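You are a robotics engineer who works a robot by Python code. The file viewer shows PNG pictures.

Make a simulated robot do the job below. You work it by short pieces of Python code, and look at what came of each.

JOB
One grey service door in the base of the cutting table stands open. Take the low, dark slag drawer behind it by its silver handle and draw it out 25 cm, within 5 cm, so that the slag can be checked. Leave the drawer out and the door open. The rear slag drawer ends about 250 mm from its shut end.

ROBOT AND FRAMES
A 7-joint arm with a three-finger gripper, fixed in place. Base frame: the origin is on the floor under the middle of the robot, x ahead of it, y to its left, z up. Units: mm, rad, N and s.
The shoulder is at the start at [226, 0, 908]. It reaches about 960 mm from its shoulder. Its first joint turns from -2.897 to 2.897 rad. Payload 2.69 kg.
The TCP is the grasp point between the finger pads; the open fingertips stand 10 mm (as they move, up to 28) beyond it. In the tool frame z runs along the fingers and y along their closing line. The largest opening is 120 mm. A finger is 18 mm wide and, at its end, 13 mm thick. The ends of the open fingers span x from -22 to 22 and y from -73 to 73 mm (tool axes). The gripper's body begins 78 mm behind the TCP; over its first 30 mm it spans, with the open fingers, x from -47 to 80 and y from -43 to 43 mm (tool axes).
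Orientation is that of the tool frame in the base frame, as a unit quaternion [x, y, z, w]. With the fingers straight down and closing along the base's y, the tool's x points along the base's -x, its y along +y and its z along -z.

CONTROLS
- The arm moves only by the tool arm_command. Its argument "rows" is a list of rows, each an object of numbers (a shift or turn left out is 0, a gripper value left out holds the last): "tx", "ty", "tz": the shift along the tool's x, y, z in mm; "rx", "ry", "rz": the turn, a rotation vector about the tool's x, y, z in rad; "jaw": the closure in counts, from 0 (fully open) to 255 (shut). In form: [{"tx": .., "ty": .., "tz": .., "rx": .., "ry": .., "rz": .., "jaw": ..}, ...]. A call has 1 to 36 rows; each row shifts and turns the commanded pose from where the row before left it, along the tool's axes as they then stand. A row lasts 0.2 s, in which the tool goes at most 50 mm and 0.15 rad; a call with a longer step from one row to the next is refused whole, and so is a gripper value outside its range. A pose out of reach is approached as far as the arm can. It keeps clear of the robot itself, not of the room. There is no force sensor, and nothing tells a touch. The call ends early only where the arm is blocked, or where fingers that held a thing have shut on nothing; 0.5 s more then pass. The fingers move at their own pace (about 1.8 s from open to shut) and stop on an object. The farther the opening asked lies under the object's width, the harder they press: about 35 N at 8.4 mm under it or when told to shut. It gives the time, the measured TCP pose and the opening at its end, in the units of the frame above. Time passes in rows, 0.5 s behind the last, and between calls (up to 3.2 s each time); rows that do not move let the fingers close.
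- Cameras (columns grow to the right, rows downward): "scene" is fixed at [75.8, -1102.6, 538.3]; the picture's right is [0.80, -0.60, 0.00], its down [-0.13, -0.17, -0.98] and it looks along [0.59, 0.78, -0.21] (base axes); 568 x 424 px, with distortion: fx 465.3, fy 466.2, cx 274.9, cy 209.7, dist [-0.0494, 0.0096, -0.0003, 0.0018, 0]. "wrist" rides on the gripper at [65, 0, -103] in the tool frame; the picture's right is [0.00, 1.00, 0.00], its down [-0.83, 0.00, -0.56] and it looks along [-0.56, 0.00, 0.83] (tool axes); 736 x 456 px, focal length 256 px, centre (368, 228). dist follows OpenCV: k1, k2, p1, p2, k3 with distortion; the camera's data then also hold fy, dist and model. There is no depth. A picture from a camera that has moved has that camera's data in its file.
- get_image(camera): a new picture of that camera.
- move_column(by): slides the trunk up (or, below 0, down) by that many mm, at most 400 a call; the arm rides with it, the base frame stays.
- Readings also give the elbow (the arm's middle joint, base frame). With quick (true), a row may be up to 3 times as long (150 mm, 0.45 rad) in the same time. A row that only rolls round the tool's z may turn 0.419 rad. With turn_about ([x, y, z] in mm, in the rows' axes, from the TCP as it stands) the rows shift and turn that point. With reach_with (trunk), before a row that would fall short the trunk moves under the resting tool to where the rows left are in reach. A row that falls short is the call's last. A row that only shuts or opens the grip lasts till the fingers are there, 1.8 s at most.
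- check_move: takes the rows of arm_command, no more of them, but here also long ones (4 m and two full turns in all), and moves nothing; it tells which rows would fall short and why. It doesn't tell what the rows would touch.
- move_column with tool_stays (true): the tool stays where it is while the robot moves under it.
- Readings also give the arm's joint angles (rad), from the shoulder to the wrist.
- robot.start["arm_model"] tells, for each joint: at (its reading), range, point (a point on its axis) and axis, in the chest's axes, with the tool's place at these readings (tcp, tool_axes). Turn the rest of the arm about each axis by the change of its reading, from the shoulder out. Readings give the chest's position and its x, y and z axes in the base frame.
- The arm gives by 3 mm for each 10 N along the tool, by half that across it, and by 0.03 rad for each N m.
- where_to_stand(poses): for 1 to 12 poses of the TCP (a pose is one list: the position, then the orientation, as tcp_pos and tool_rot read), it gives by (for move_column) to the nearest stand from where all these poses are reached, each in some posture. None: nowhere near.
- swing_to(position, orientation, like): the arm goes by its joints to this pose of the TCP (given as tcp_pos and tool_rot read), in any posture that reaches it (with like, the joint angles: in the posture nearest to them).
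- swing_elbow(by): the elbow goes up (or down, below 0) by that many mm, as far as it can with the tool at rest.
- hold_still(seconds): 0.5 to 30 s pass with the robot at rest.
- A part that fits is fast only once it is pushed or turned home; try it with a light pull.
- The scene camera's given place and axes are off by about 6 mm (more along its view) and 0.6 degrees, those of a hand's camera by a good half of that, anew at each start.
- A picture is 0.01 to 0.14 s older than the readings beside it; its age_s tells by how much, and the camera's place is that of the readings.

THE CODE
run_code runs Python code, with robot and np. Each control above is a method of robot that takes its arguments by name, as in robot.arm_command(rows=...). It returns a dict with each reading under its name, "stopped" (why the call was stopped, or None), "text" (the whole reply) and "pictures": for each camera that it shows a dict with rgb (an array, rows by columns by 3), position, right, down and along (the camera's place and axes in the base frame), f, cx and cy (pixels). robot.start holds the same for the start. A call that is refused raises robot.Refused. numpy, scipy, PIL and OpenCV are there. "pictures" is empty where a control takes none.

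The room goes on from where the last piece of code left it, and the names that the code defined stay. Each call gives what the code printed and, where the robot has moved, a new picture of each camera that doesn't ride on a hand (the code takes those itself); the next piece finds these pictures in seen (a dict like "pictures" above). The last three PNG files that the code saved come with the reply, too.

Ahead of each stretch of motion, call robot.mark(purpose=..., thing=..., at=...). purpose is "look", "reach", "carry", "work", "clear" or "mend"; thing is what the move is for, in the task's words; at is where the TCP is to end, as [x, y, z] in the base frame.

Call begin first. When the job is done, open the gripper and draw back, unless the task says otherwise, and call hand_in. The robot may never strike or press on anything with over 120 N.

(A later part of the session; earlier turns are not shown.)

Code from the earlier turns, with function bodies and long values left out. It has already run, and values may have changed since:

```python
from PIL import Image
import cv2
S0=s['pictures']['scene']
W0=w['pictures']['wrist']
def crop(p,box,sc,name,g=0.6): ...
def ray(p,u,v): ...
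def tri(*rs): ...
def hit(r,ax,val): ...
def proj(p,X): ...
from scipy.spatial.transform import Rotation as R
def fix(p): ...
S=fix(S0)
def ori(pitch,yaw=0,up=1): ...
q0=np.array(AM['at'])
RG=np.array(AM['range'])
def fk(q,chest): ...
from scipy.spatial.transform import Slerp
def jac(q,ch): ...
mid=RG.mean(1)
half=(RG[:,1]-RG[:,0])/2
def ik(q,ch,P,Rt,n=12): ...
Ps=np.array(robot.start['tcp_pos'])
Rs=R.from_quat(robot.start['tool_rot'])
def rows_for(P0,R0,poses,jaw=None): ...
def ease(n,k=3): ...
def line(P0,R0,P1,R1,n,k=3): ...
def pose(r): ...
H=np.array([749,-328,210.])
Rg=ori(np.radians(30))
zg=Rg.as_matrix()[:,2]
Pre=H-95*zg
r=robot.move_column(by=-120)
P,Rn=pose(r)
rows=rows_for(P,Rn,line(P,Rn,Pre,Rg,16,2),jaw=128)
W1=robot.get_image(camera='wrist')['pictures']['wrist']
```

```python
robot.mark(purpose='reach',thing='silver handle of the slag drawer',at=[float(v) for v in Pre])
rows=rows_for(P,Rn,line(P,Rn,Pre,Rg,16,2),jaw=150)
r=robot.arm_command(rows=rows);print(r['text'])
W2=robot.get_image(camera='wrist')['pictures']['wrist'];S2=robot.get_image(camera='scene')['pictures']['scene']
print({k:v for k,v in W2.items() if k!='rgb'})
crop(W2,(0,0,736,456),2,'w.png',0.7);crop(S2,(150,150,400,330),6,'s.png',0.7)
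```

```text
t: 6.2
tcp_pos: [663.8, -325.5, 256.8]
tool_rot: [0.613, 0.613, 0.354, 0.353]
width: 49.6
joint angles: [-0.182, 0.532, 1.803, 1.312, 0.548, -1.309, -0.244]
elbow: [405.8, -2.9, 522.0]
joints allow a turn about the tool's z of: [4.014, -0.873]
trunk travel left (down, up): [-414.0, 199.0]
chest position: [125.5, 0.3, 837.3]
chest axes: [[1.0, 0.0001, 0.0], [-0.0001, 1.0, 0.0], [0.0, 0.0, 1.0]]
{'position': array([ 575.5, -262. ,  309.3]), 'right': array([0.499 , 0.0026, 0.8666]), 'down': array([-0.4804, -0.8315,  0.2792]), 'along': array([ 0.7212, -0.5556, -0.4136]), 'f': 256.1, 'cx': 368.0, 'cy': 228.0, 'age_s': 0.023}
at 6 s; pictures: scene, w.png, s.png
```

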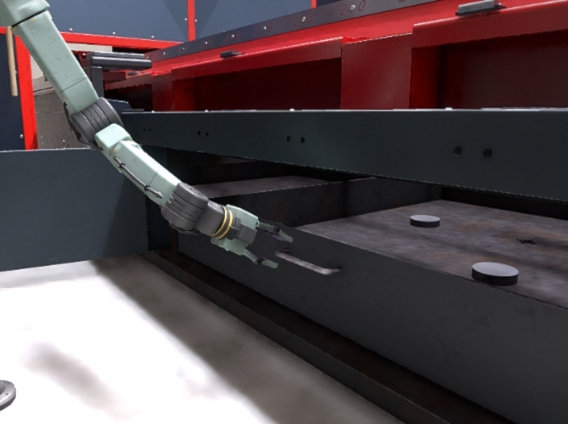

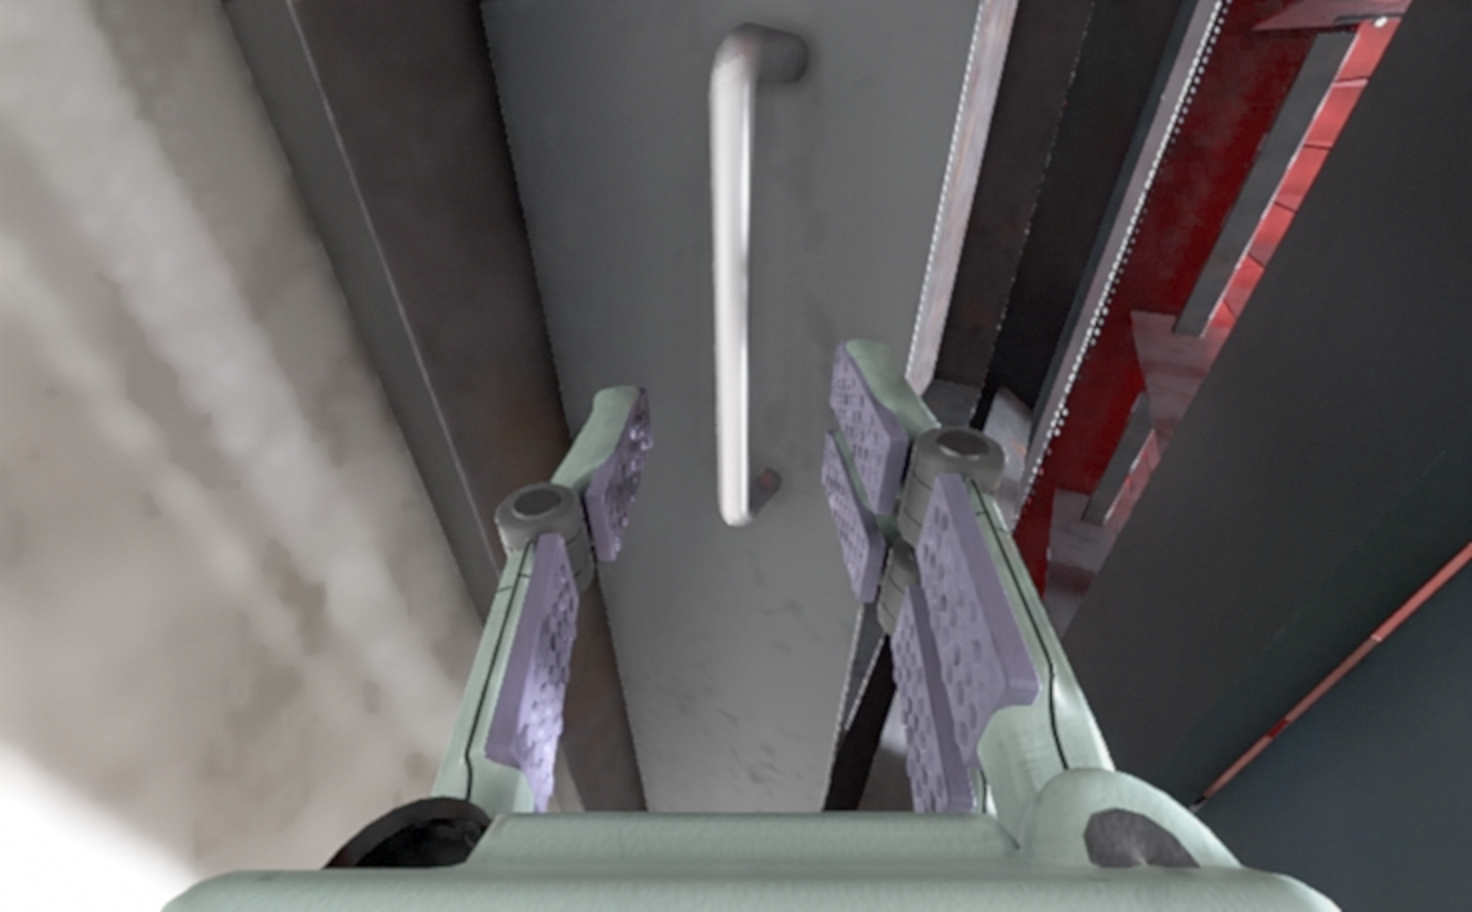

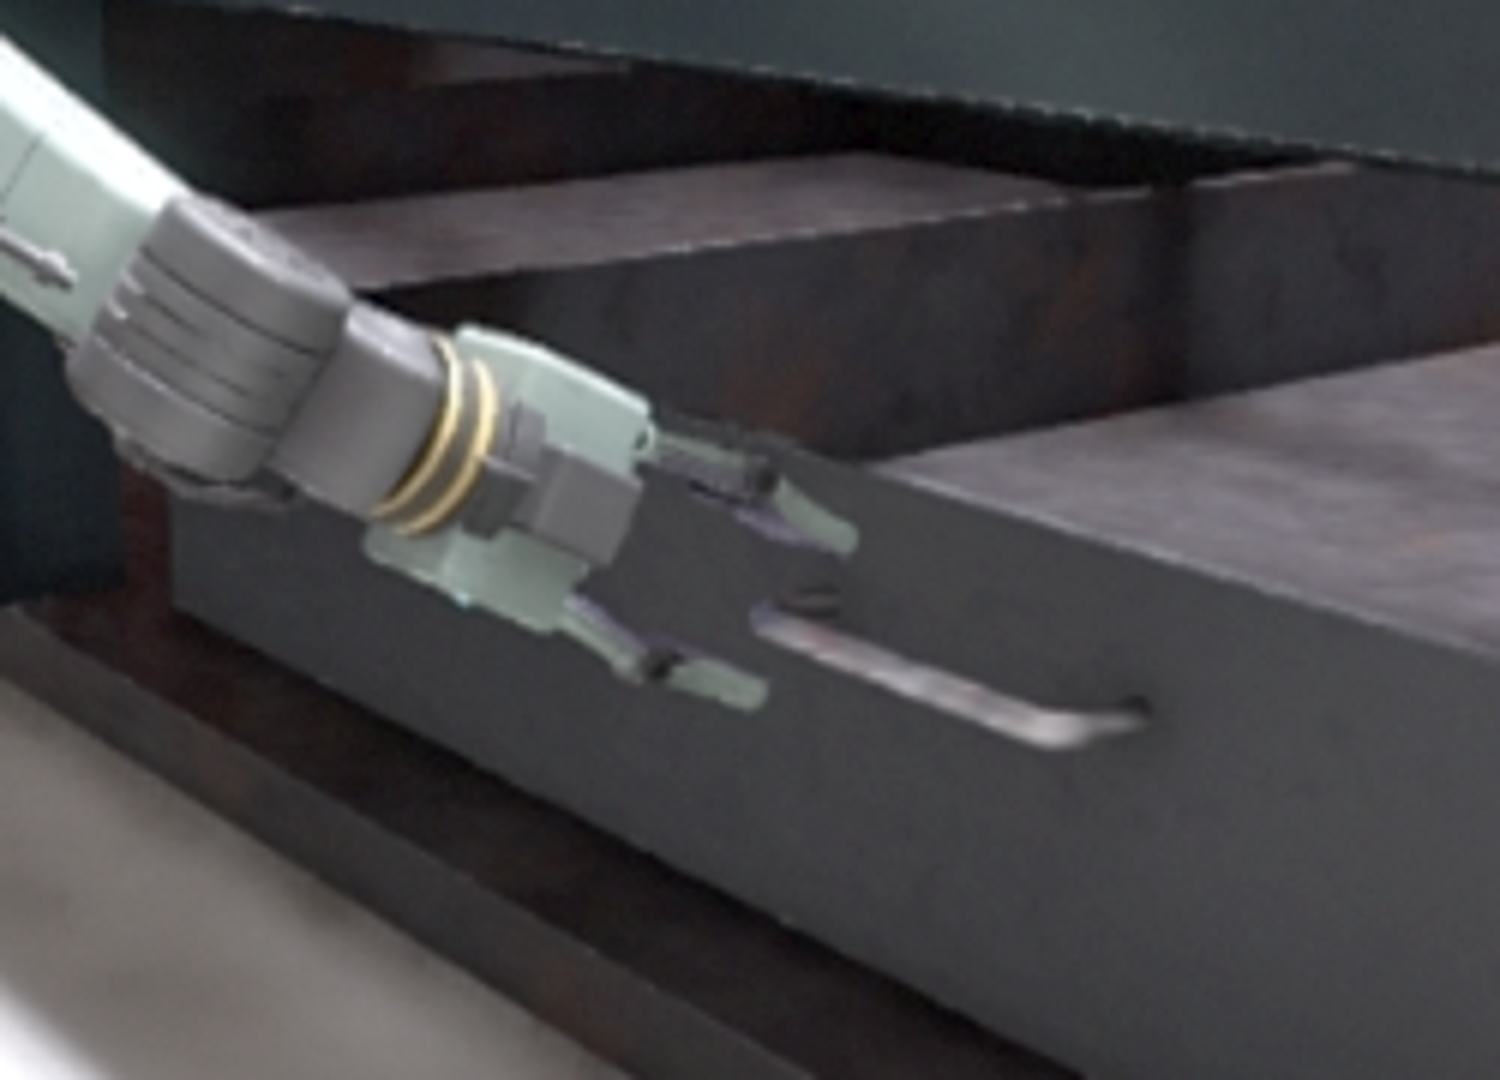

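```python
P,Rn=pose(r)
sv={'hf':(260+215/12-.5,230+272/12-.5),'hn':(260+795/12-.5,230+500/12-.5),'ff':(260+340/12-.5,230+240/12-.5),'fn':(260+960/12-.5,230+470/12-.5)}
w0={'hf':(390+1065/12-.5,315+230/12-.5),'hn':(390+150/12-.5,315+230/12-.5),'ff':(390+1045/12-.5,315+335/12-.5),'fn':(390+120/12-.5,315+335/12-.5)}
w2={'hf':(738/2,56/2),'hn':(736/2,512/2),'ff':(787/2,57/2),'fn':(768/2,482/2)}
for k in sv: print(k,tri(ray(S,*sv[k]),ray(W2,*w2[k])),tri(ray(W0,*w0[k]),ray(W2,*w2[k])))
im=np.array(Image.fromarray((255*(S2['rgb']/255.)**.7).astype(np.uint8)).crop((220,205,350,290)).resize((1560,1020),Image.BICUBIC))
im2=np.array(Image.fromarray((255*(W2['rgb']/255.)**.7).astype(np.uint8)).crop((230,0,510,300)).resize((1120,1200),Image.BICUBIC))
for tz,c in ((0,(255,0,0)),(28,(0,255,0))):
  for t in ([-22,25,tz],[22,25,tz],[-22,38,tz],[-9,-25,tz],[9,-25,tz],[-9,-38,tz]):
    X=P+Rn.apply(t);u=(proj(S,X)+.5-[220,205])*12;cv2.circle(im,tuple(int(v) for v in u),5,c,-1)
    u=(proj(W2,X)-[230,0])*4;cv2.circle(im2,tuple(int(v) for v in u),4,c,-1)
Image.fromarray(im).save('a.png');Image.fromarray(im2).save('b.png')
# edge directions of drawer front (top and bottom edges) in W0, W2
def plane(p,a,b): n=np.cross(ray(p,*a)[1],ray(p,*b)[1]);return n/np.linalg.norm(n)
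for n in (plane(W0,(114,370),(730,371.5)),plane(W2,(490,0),(411,405)),plane(W2,(240,0),(324,405))):
    d=np.cross(n,[0,0,1]);print(d/np.linalg.norm(d))
print(hit(ray(W2,490,0),0,785),hit(ray(W2,240,0),0,785),hit(ray(W0,368,371),0,785),hit(ray(W0,368,294.5),0,785))
```

```text
hf (array([ 745. , -247.5,  212. ]), [np.float64(0.3), np.float64(0.3)]) (array([ 737.3, -247.9,  218.6]), [np.float64(1.6), np.float64(1.6)])
hn (array([ 740. , -421.7,  213.3]), [np.float64(1.5), np.float64(1.5)]) (array([ 738.3, -418.3,  218.1]), [np.float64(1.8), np.float64(1.8)])
ff (array([ 779.3, -245.5,  212.1]), [np.float64(0.3), np.float64(0.3)]) (array([ 766.8, -245.9,  220.6]), [np.float64(2.2), np.float64(2.2)])
fn (array([ 775.9, -427. ,  212.6]), [np.float64(1.4), np.float64(1.4)]) (array([ 771.3, -421.7,  218.4]), [np.float64(1.9), np.float64(1.9)])
[-0.00047544 -0.99999989  0.        ]
[-0.04645965  0.99892017  0.        ]
[ 0.0000139  1.        -0.       ]
[ 785.  -233.9  271.6] [ 785.  -219.3   54.2] [ 785.  -494.3  278.5] [ 785.  -494.3   65.3]
at 6 s; pictures: a.png, b.png
```

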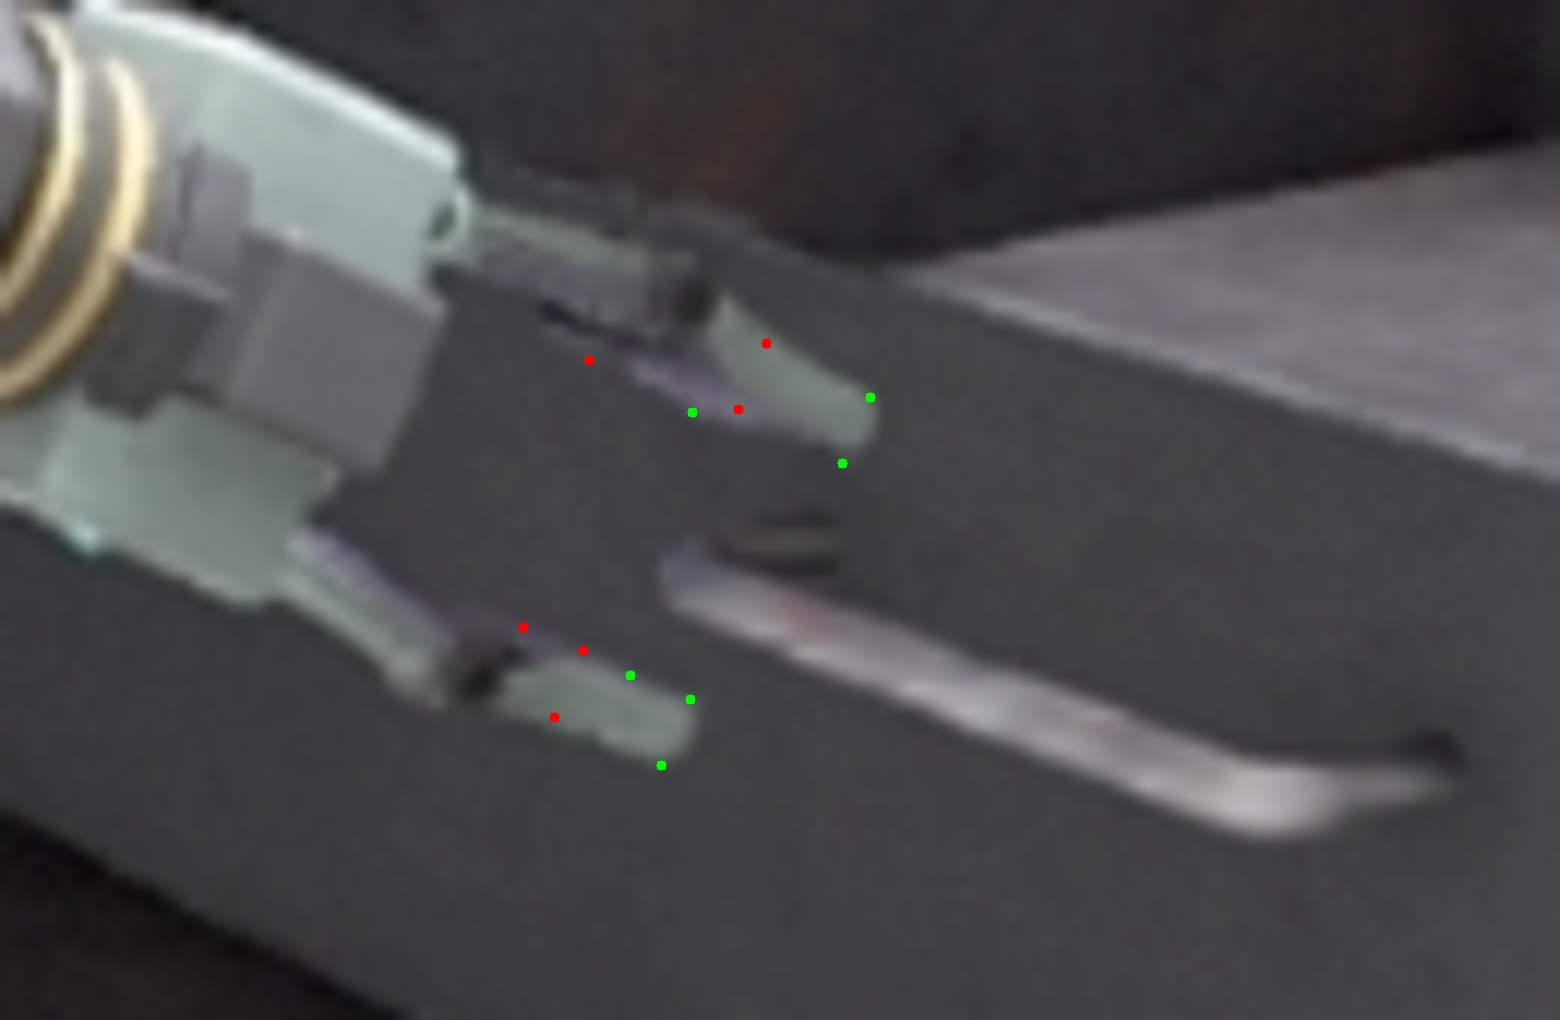

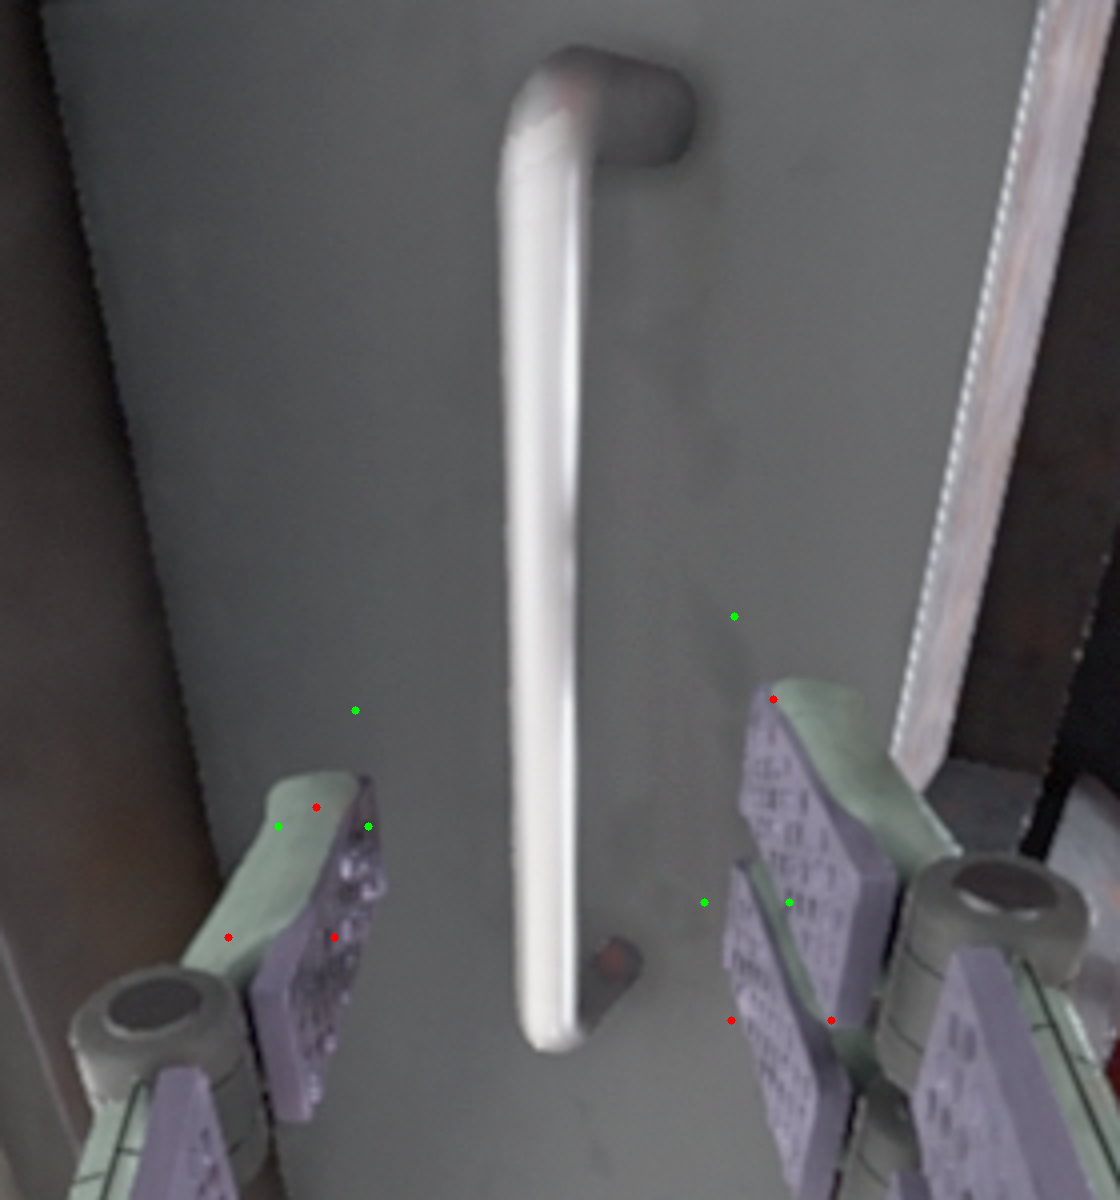

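```python
from scipy.optimize import least_squares
P2,R2=pose(r);P0_,R0_=Ps,Rs;P1_=np.array([290.0,-495.5,392.3])
def wcam(p,Rt,e):
    q=dict(p);q['position']=p['position']+Rt.apply(e[:3]);Q=R.from_rotvec(Rt.apply(e[3:]))
    for k in ('right','down','along'):q[k]=Q.apply(p[k])
    return q
def pj(p,X):
    d=np.array(X,float)-p['position']; c=np.array([d@p['right'],d@p['down'],d@p['along']])
    if 'dist' in p:
        K=np.array([[p['f'],0,p['cx']],[0,p['fy'],p['cy']],[0,0,1]])
        return cv2.projectPoints(c[None],np.zeros(3),np.zeros(3),K,np.array(p['dist']))[0].ravel()
    return np.array([p['cx']+p['f']*c[0]/c[2],p['cy']+p['f']*c[1]/c[2]])
def res(x):
    ew,es=x[:6],x[6:12];hx,hz,yf,yn,fx,tz=x[12:18]
    A=wcam(W0,R0_,ew);B=wcam(W2,R2,ew);C=wcam(S0,R.identity(),es);D=wcam(W1,R0_,ew)
    o=[ew[:3]/3.5,ew[3:]/.006,es[:3]/6,es[3:]/.0105]
    X={'hf':[hx,yf-2,hz],'hn':[hx,yn+2,hz],'ff':[fx,yf,hz],'fn':[fx,yn,hz]}
    for k in X:
        o+=[(pj(A,X[k])-np.array(w0[k])-.5)/1,(pj(B,X[k])-w2[k])/(2.5 if k[0]=='h' else 1.2),(pj(C,X[k])-sv[k])/.7]
    o+=[(pj(D,X['hf'])-[982/2,729/2])/1,(pj(D,X['hn'])-[811/2,729/2])/1]
    for t,u in (([22,60,10],(1008,372)),([4,60,10],(988,440)),([-4,60,10],(978,468)),([-22,60,10],(961,520)),([9,-60,10],(488,422)),([-9,-60,10],(505,484))):
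        o.append((pj(A,P0_+R0_.apply(t))-np.array(u)/2)/4)
    for t,u in (([22,60,10],(300,890)),([-22,60,10],(578,866)),([-9,-73,10],(822,990))):
        o.append((pj(C,P0_+R0_.apply(t))-(np.array(u)/9+[59.5,79.5]))/1.2)
    for t,u in (([-22,25,tz],(845,458)),([-22,38,tz],(882,398)),([-9,-25,tz],(703,700)),([-9,-38,tz],(672,768))):
        o.append((pj(C,P2+R2.apply(t))-(np.array(u)/12+[219.5,204.5]))/.8)
    for t,u in (([22,25,tz],(760,685)),([-22,25,tz],(724,955)),([9,-25,tz],(370,775)),([-9,-25,tz],(386,888))):
        o.append((pj(B,P2+R2.apply(t))-(np.array(u)/4+[230,0]))/4)
    o.append([(tz-26)/2])
    return np.concatenate(o)
sol=least_squares(res,np.r_[np.zeros(12),742,212,-245,-423,778,26],x_scale=np.r_[[1]*3,[.002]*3,[1]*3,[.002]*3,[1]*6])
print(sol.x.round(3),sol.cost);print(np.sqrt(np.diag(np.linalg.inv(sol.jac.T@sol.jac))).round(3));print(res(sol.x).round(1))
Hh=np.array([sol.x[12],sol.x[14:16].mean(),sol.x[13]]);print(Hh,R2.inv().apply(Hh-P2))
```

```text
[   5.364   -2.069    6.494   -0.001   -0.003   -0.001    5.256   -0.636    4.252    0.005   -0.007   -0.004  742.815  210.819 -241.229 -419.37   777.624
   26.341] 9.575520674949239
[0.902 0.872 1.304 0.004 0.003 0.003 2.483 4.584 2.916 0.005 0.003 0.004 1.722 1.108 1.111 1.121 1.743 1.384]
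[ 1.5 -0.6  1.9 -0.2 -0.4 -0.1  0.9 -0.1  0.7  0.4 -0.7 -0.3  0.3  0.3 -0.4  0.  -0.4  0.1 -0.   0.2 -0.2  0.8  1.4  0.3 -0.8  0.4  0.2 -0.1 -0.1  0.1  0.5
  0.3 -0.2 -0.1 -0.7 -0.3 -0.  -0.2  0.6 -0.3  0.  -0.  -0.2 -0.1 -0.1 -0.3 -0.2 -0.1  0.7 -0.4  0.8 -0.6  0.2  0.3 -0.   0.4  0.  -0.6  0.7  0.4 -0.2 -0.2
 -0.6 -0.2 -0.3 -0.4 -0.4 -0.5 -0.2  0.3 -0.4 -0.3 -0.6 -0.2  0.2]
[ 742.81492522 -330.29957644  210.81935787] [-4.91164351 -0.21649022 91.4135804 ]
at 6 s; pictures: none, as the robot has not moved
```

```python
G=Hh-8*zg
robot.mark(purpose='reach',thing='silver handle of the slag drawer',at=[float(v) for v in G])
rows=rows_for(P2,R2,line(P2,R2,G,R2,7,2),jaw=192)+[{'jaw':255}]
r=robot.arm_command(rows=rows);print(r['text'])
W3=robot.get_image(camera='wrist')['pictures']['wrist'];S3=robot.get_image(camera='scene')['pictures']['scene']
crop(W3,(0,0,736,456),2,'w.png',0.7);crop(S3,(150,150,400,330),6,'s.png',0.7)
P3,R3=pose(r)
print(G,robot.check_move(rows=rows_for(P3,R3,line(P3,R3,P3-[250,0,0],R3,20,3)))['text'])
```

```text
t: 9.6
tcp_pos: [737.9, -331.3, 213.6]
tool_rot: [0.613, 0.612, 0.353, 0.353]
width: 13.1
joint angles: [0.108, 0.609, 1.599, 0.904, 0.494, -1.075, -0.377]
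elbow: [427.1, -54.8, 542.3]
joints allow a turn about the tool's z of: [3.84, -2.793]
trunk travel left (down, up): [-414.0, 199.0]
chest position: [125.8, 0.2, 837.2]
chest axes: [[1.0, 0.0, -0.0005], [0.0, 1.0, 0.0002], [0.0005, -0.0002, 1.0]]
[ 735.88672199 -330.29957644  214.81935787] every row is in reach
at 10 s; pictures: scene, w.png, s.png
```

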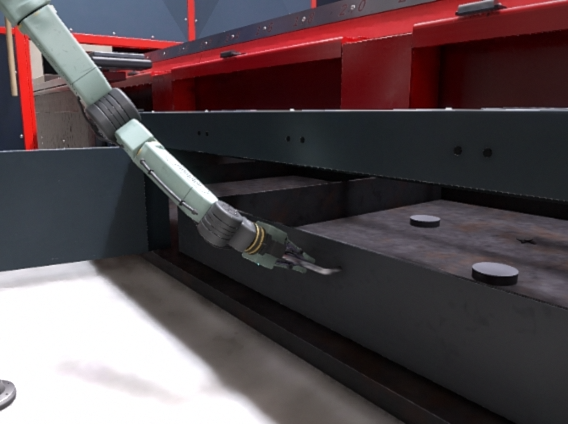

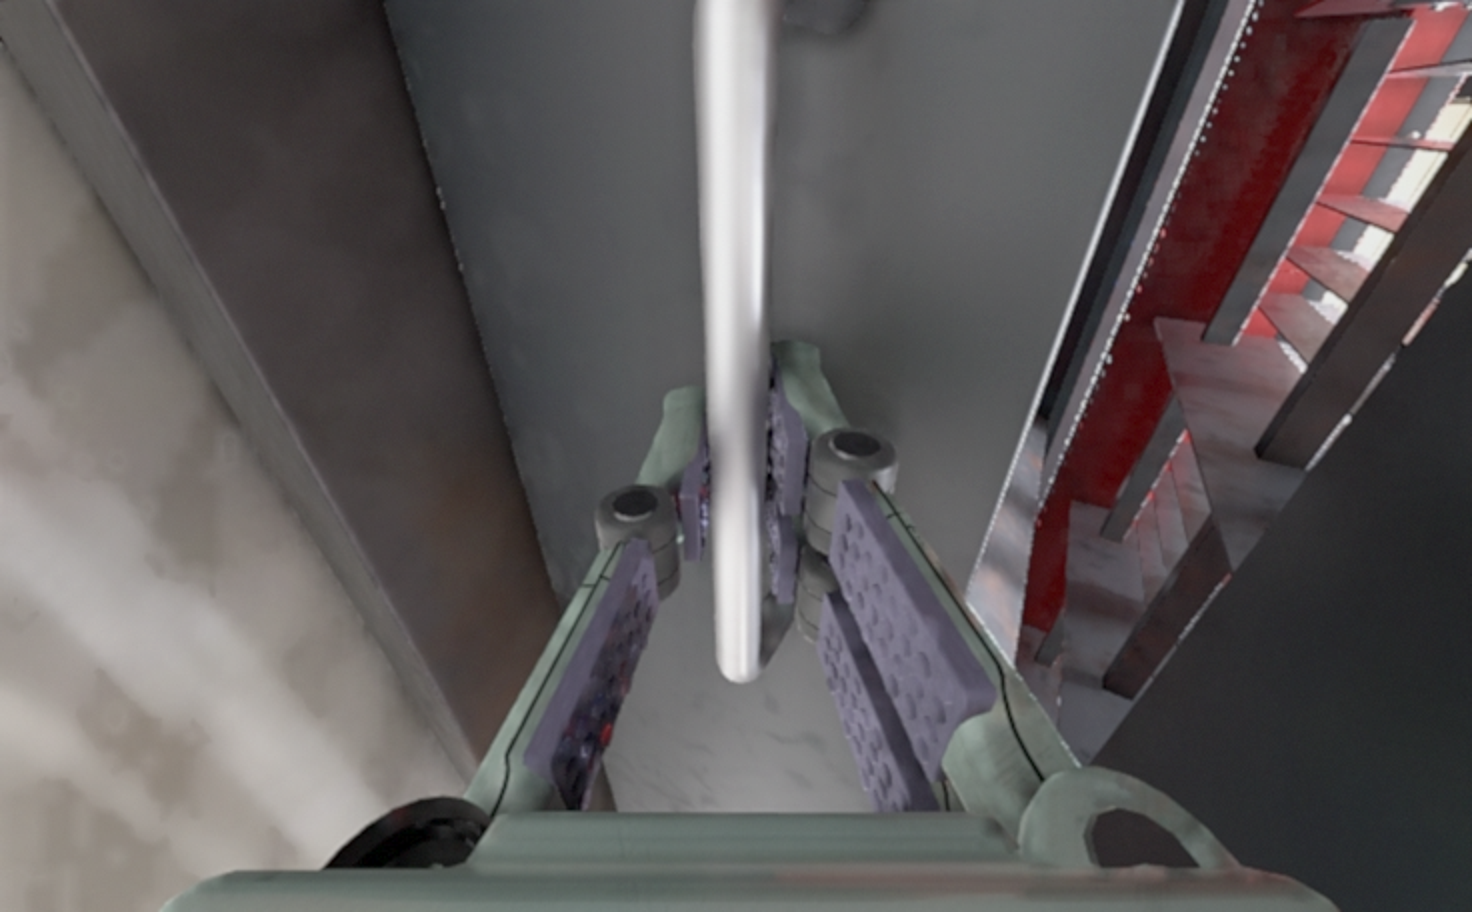

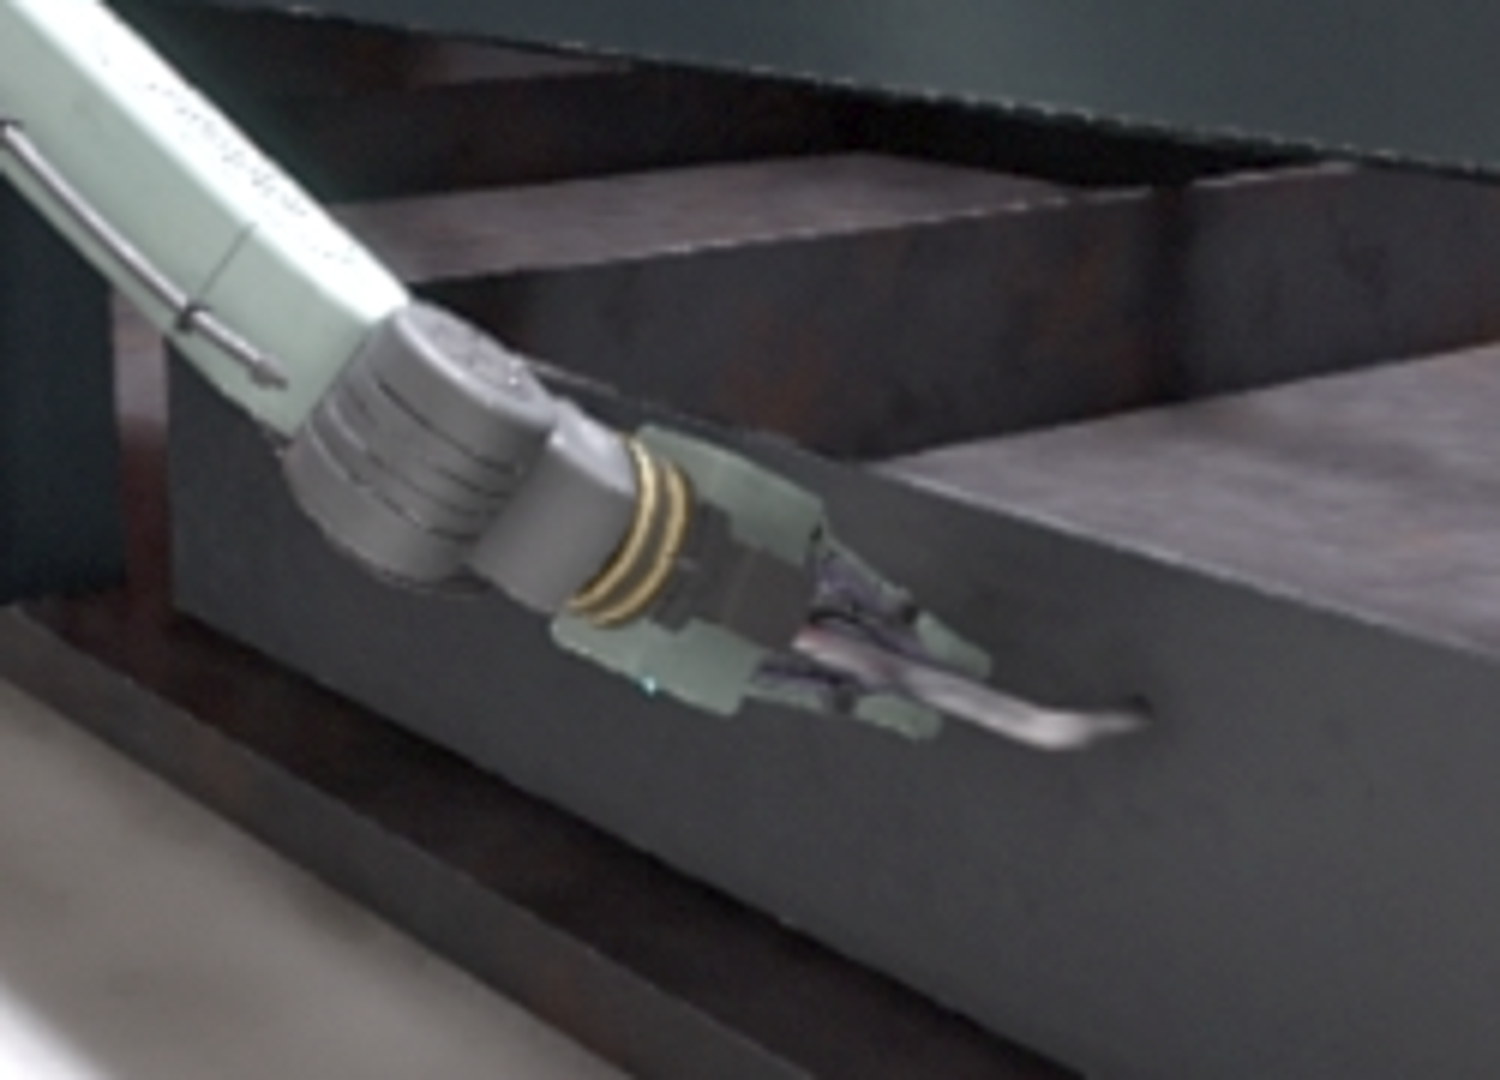

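```python
E=P3-[250,0,0]
robot.mark(purpose='work',thing='slag drawer',at=[float(v) for v in E])
r=robot.arm_command(rows=rows_for(P3,R3,line(P3,R3,E,R3,22,4)));print(r['text'])
W4=robot.get_image(camera='wrist')['pictures']['wrist'];S4=robot.get_image(camera='scene')['pictures']['scene']
crop(W4,(0,0,736,456),2,'w.png',0.7);crop(S4,(0,0,568,424),3,'s.png',0.7)
```

```text
t: 14.3
tcp_pos: [498.6, -330.3, 216.2]
tool_rot: [0.61, 0.61, 0.359, 0.356]
width: 13.6
joint angles: [-0.113, 0.403, 2.044, 1.34, 0.621, -1.574, -0.456]
elbow: [355.4, -17.9, 500.3]
joints allow a turn about the tool's z of: [4.189, 0.0]
trunk travel left (down, up): [-414.0, 199.0]
chest position: [125.5, 0.2, 837.6]
chest axes: [[1.0, 0.0, 0.0], [0.0, 1.0, 0.0002], [0.0, -0.0002, 1.0]]
at 14 s; pictures: scene, w.png, s.png
```

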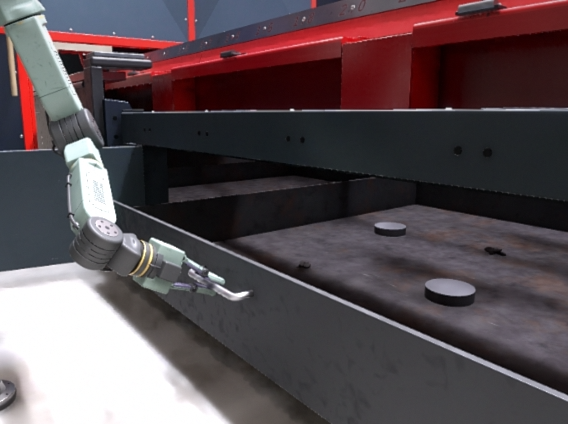

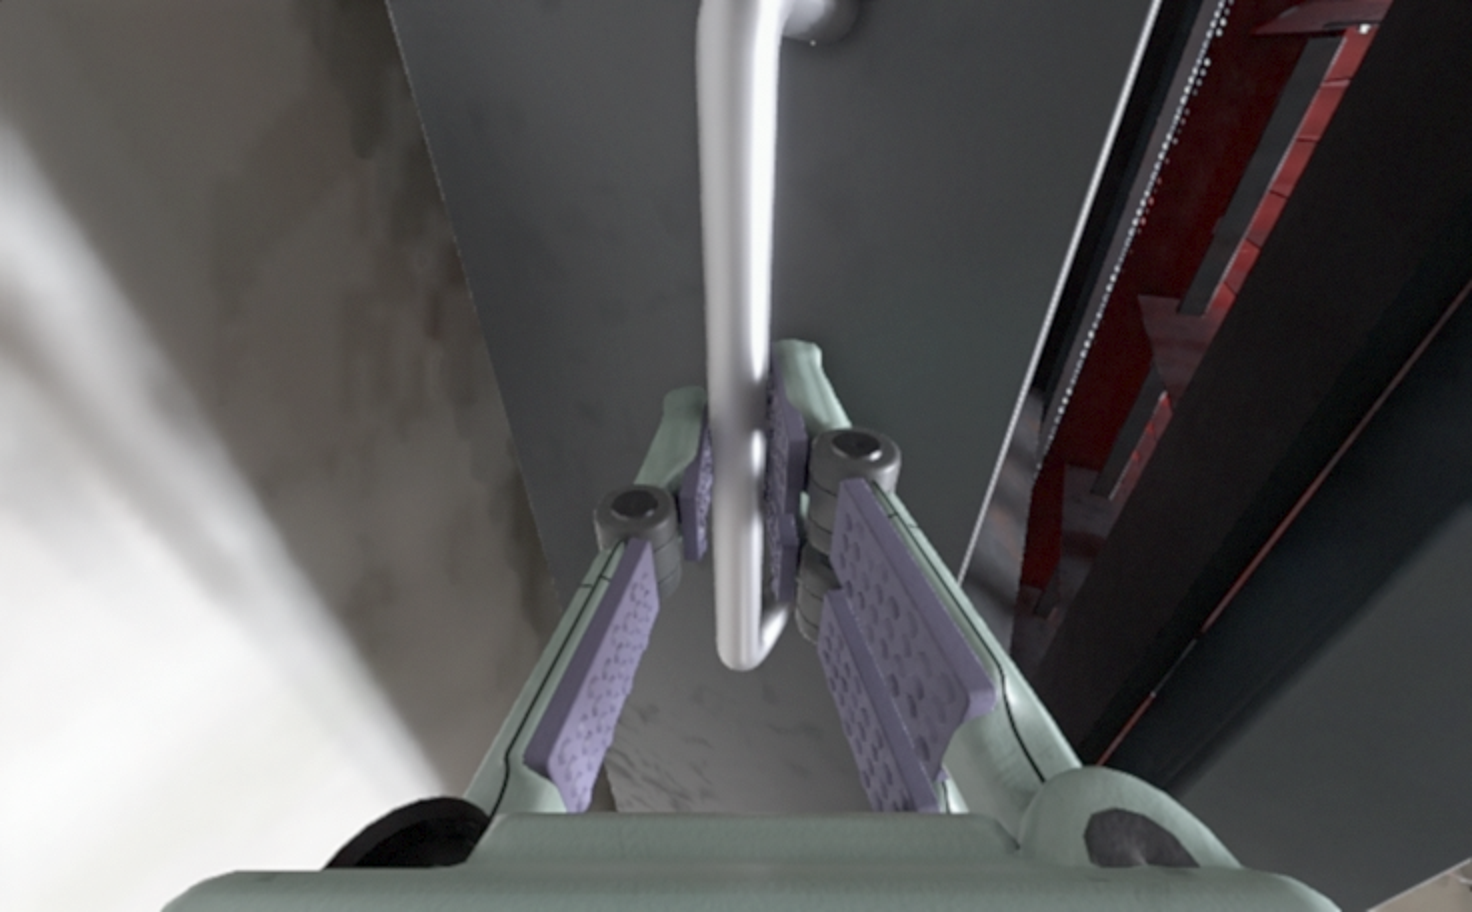

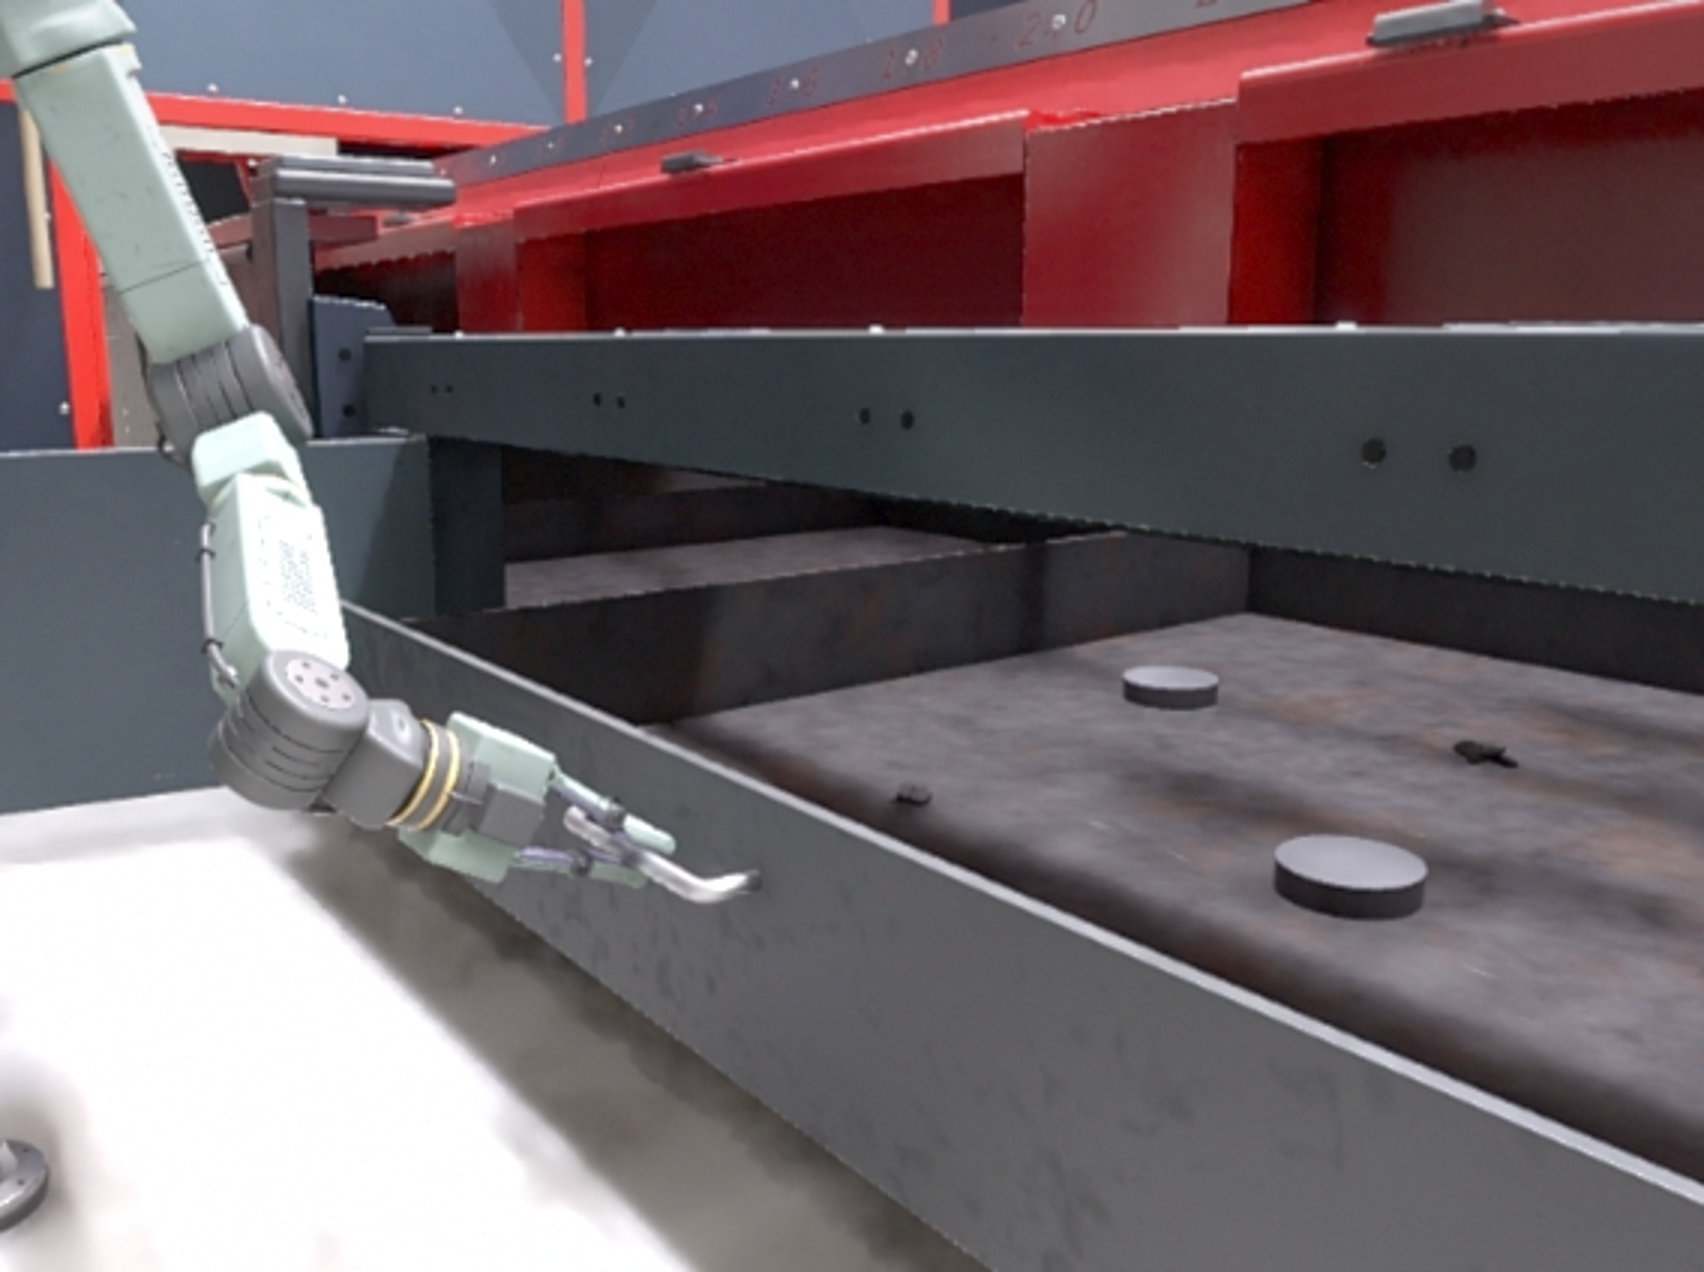

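```python
C=wcam(S0,R.identity(),sol.x[6:12])
a=hit(ray(C,*sv['hn']),2,Hh[2]);b=hit(ray(C,702/3-.5,891/3-.5),2,Hh[2]);print(a,b,a-b)
a=hit(ray(C,*sv['fn']),2,Hh[2]);b=hit(ray(C,753/3-.5,880/3-.5),2,Hh[2]);print(a,b,a-b)
P4,R4=pose(r)
for d in (-100*zg,-100*zg+[0,-30,0]):
    rows=[{'jaw':175}]+rows_for(E,R3,line(E,R3,E+d,R3,6,2),jaw=0)
    print(d,robot.check_move(rows=rows)['text'])
```

```text
[ 742.  -415.3  210.8] [ 508.6 -416.1  210.8] [233.4   0.8   0. ]
[ 777.2 -421.3  210.8] [ 543.9 -420.   210.8] [233.3  -1.3   0. ]
[-86.60254038  -0.          50.        ] every row is in reach
[-86.60254038 -30.          50.        ] every row is in reach
at 14 s; pictures: scene
```

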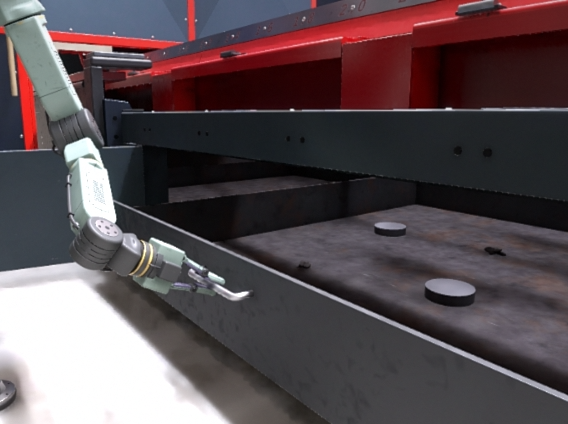

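```python
F=E-100*zg
robot.mark(purpose='clear',thing='silver handle of the slag drawer',at=[float(v) for v in F])
r=robot.arm_command(rows=[{'jaw':175}]+rows_for(E,R3,line(E,R3,F,R3,6,2),jaw=0));print(r['text'])
W5=robot.get_image(camera='wrist')['pictures']['wrist'];S5=robot.get_image(camera='scene')['pictures']['scene']
crop(W5,(0,0,736,456),2,'w.png',0.7);crop(S5,(0,0,568,424),3,'s.png',0.7)
```

```text
t: 17.2
tcp_pos: [402.3, -332.2, 264.2]
tool_rot: [0.612, 0.614, 0.352, 0.353]
width: 119.7
joint angles: [0.047, 0.461, 2.138, 1.55, 0.483, -1.888, -0.532]
elbow: [371.3, -34.0, 503.1]
joints allow a turn about the tool's z of: [4.363, 0.0]
trunk travel left (down, up): [-414.0, 199.0]
chest position: [125.5, 0.3, 837.2]
chest axes: [[1.0, 0.0, 0.0], [0.0, 1.0, 0.0], [0.0, 0.0, 1.0]]
at 17 s; pictures: scene, w.png, s.png
```

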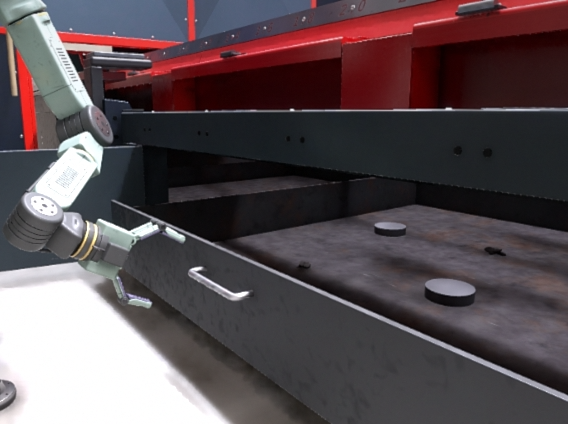

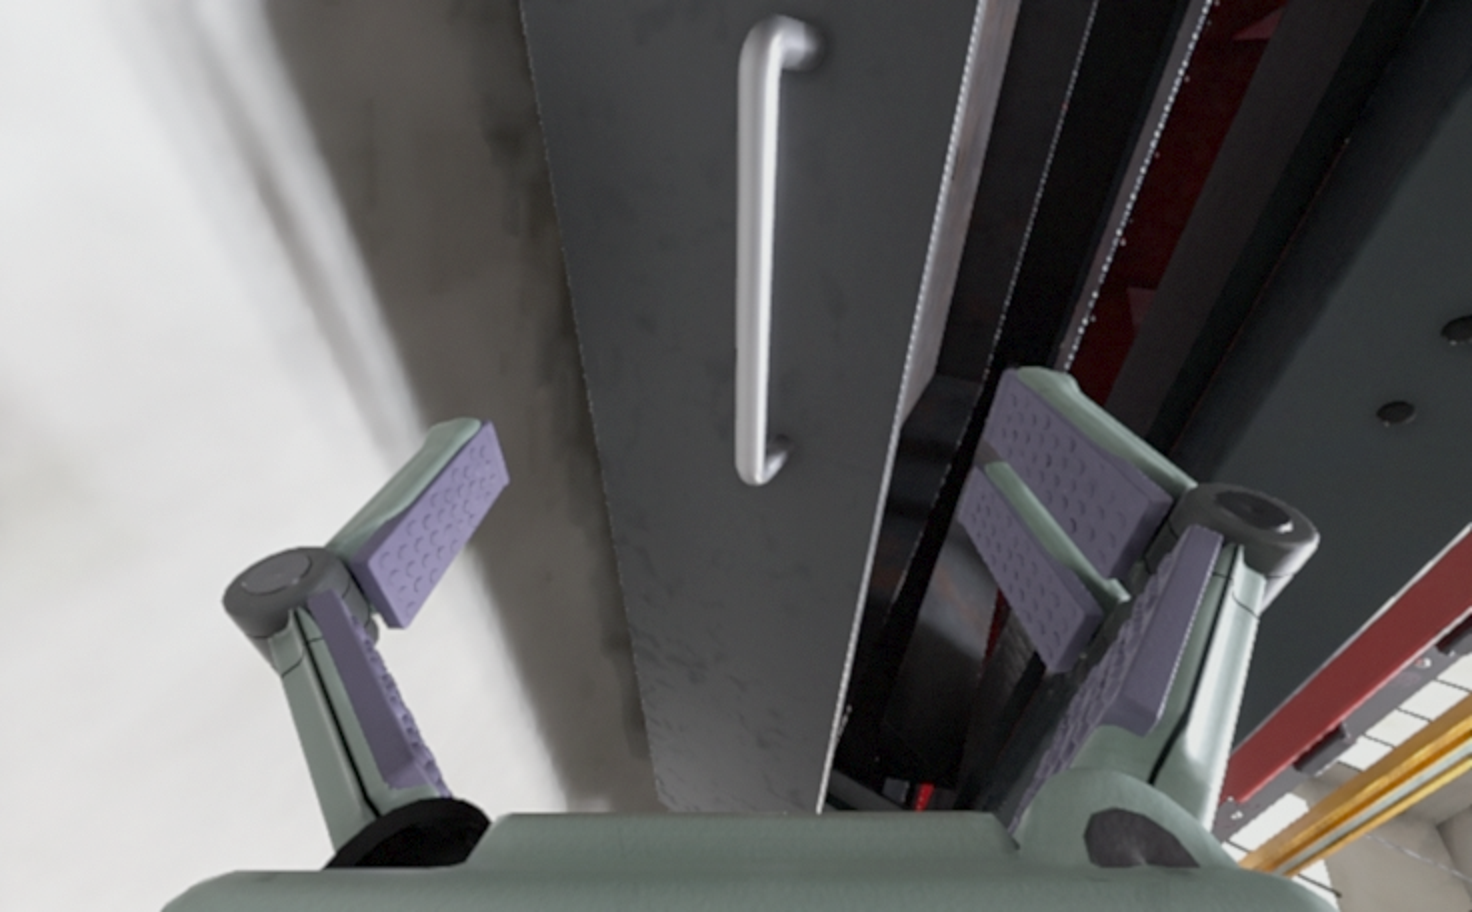

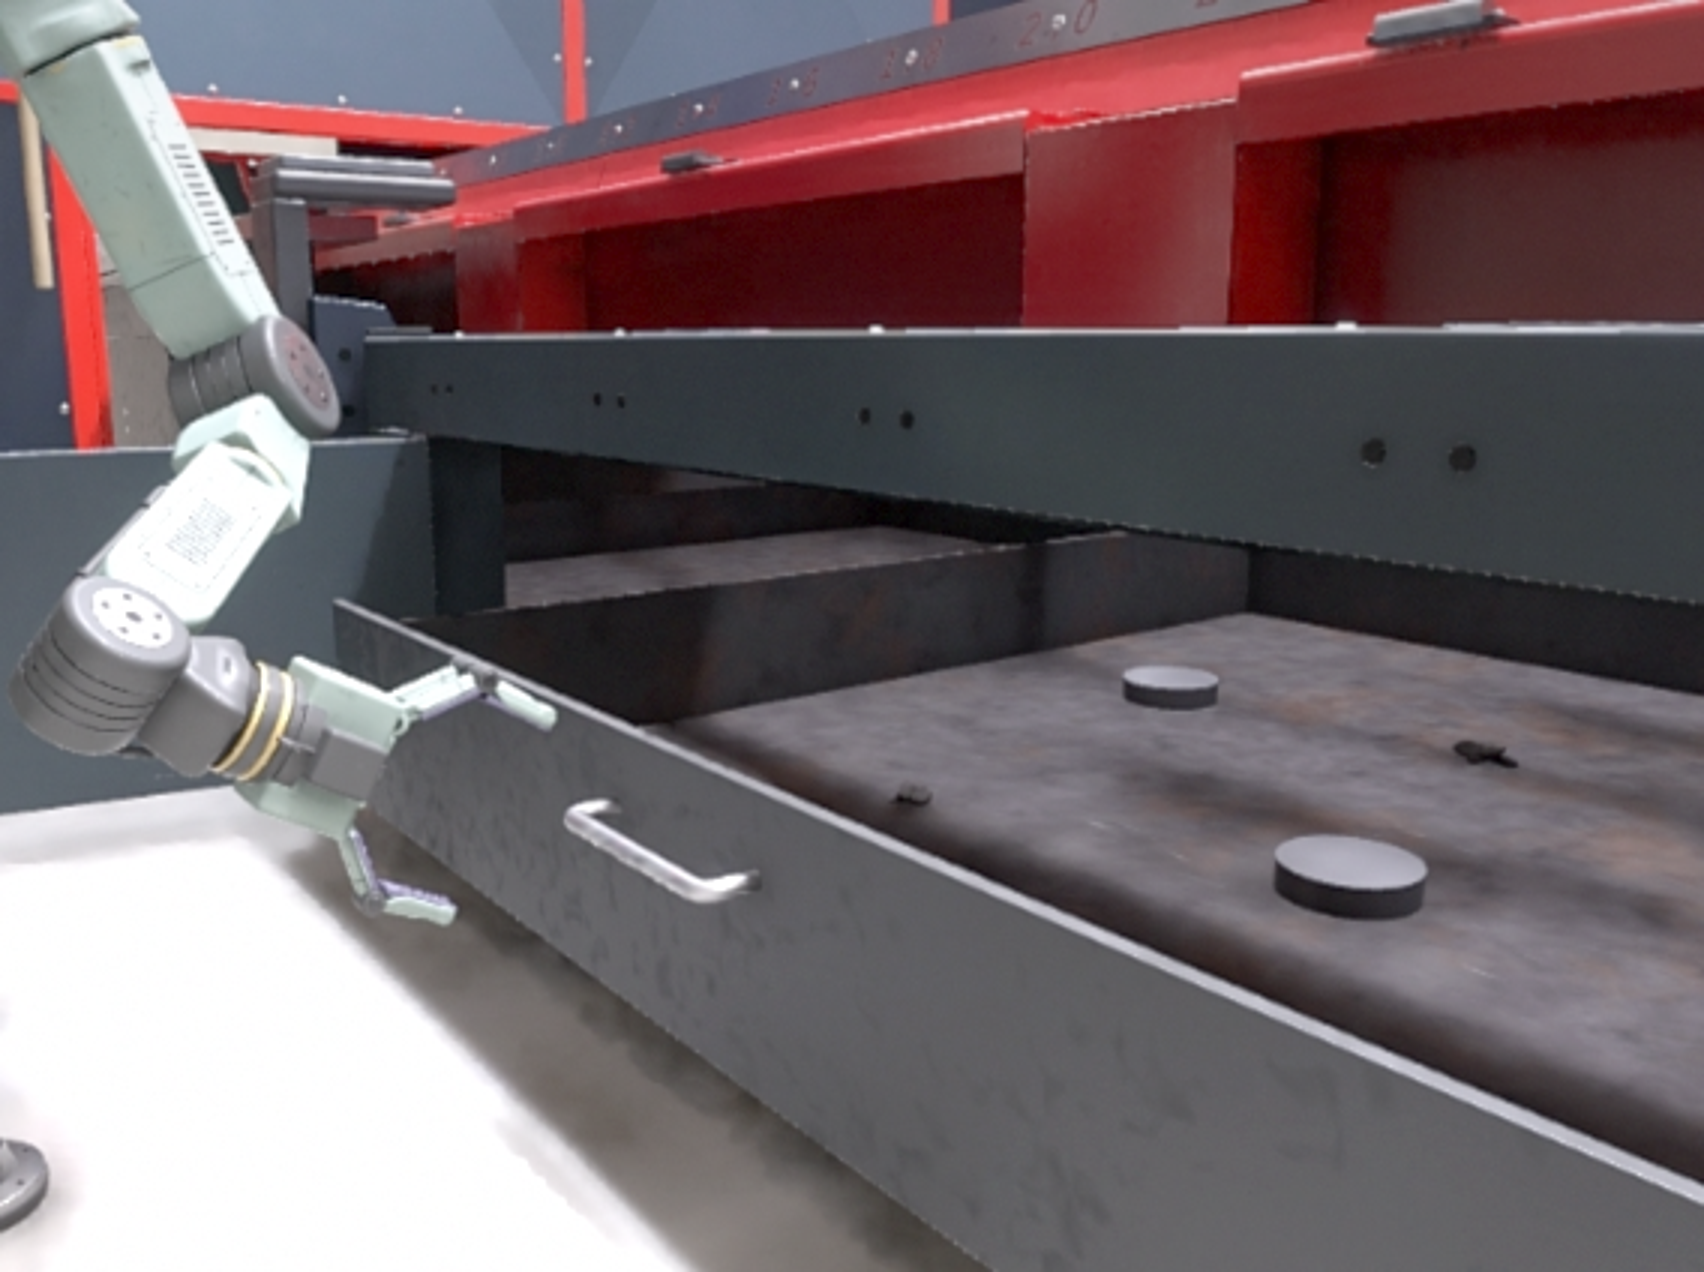

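Request:
hand_in()

```text
Handed in.
```

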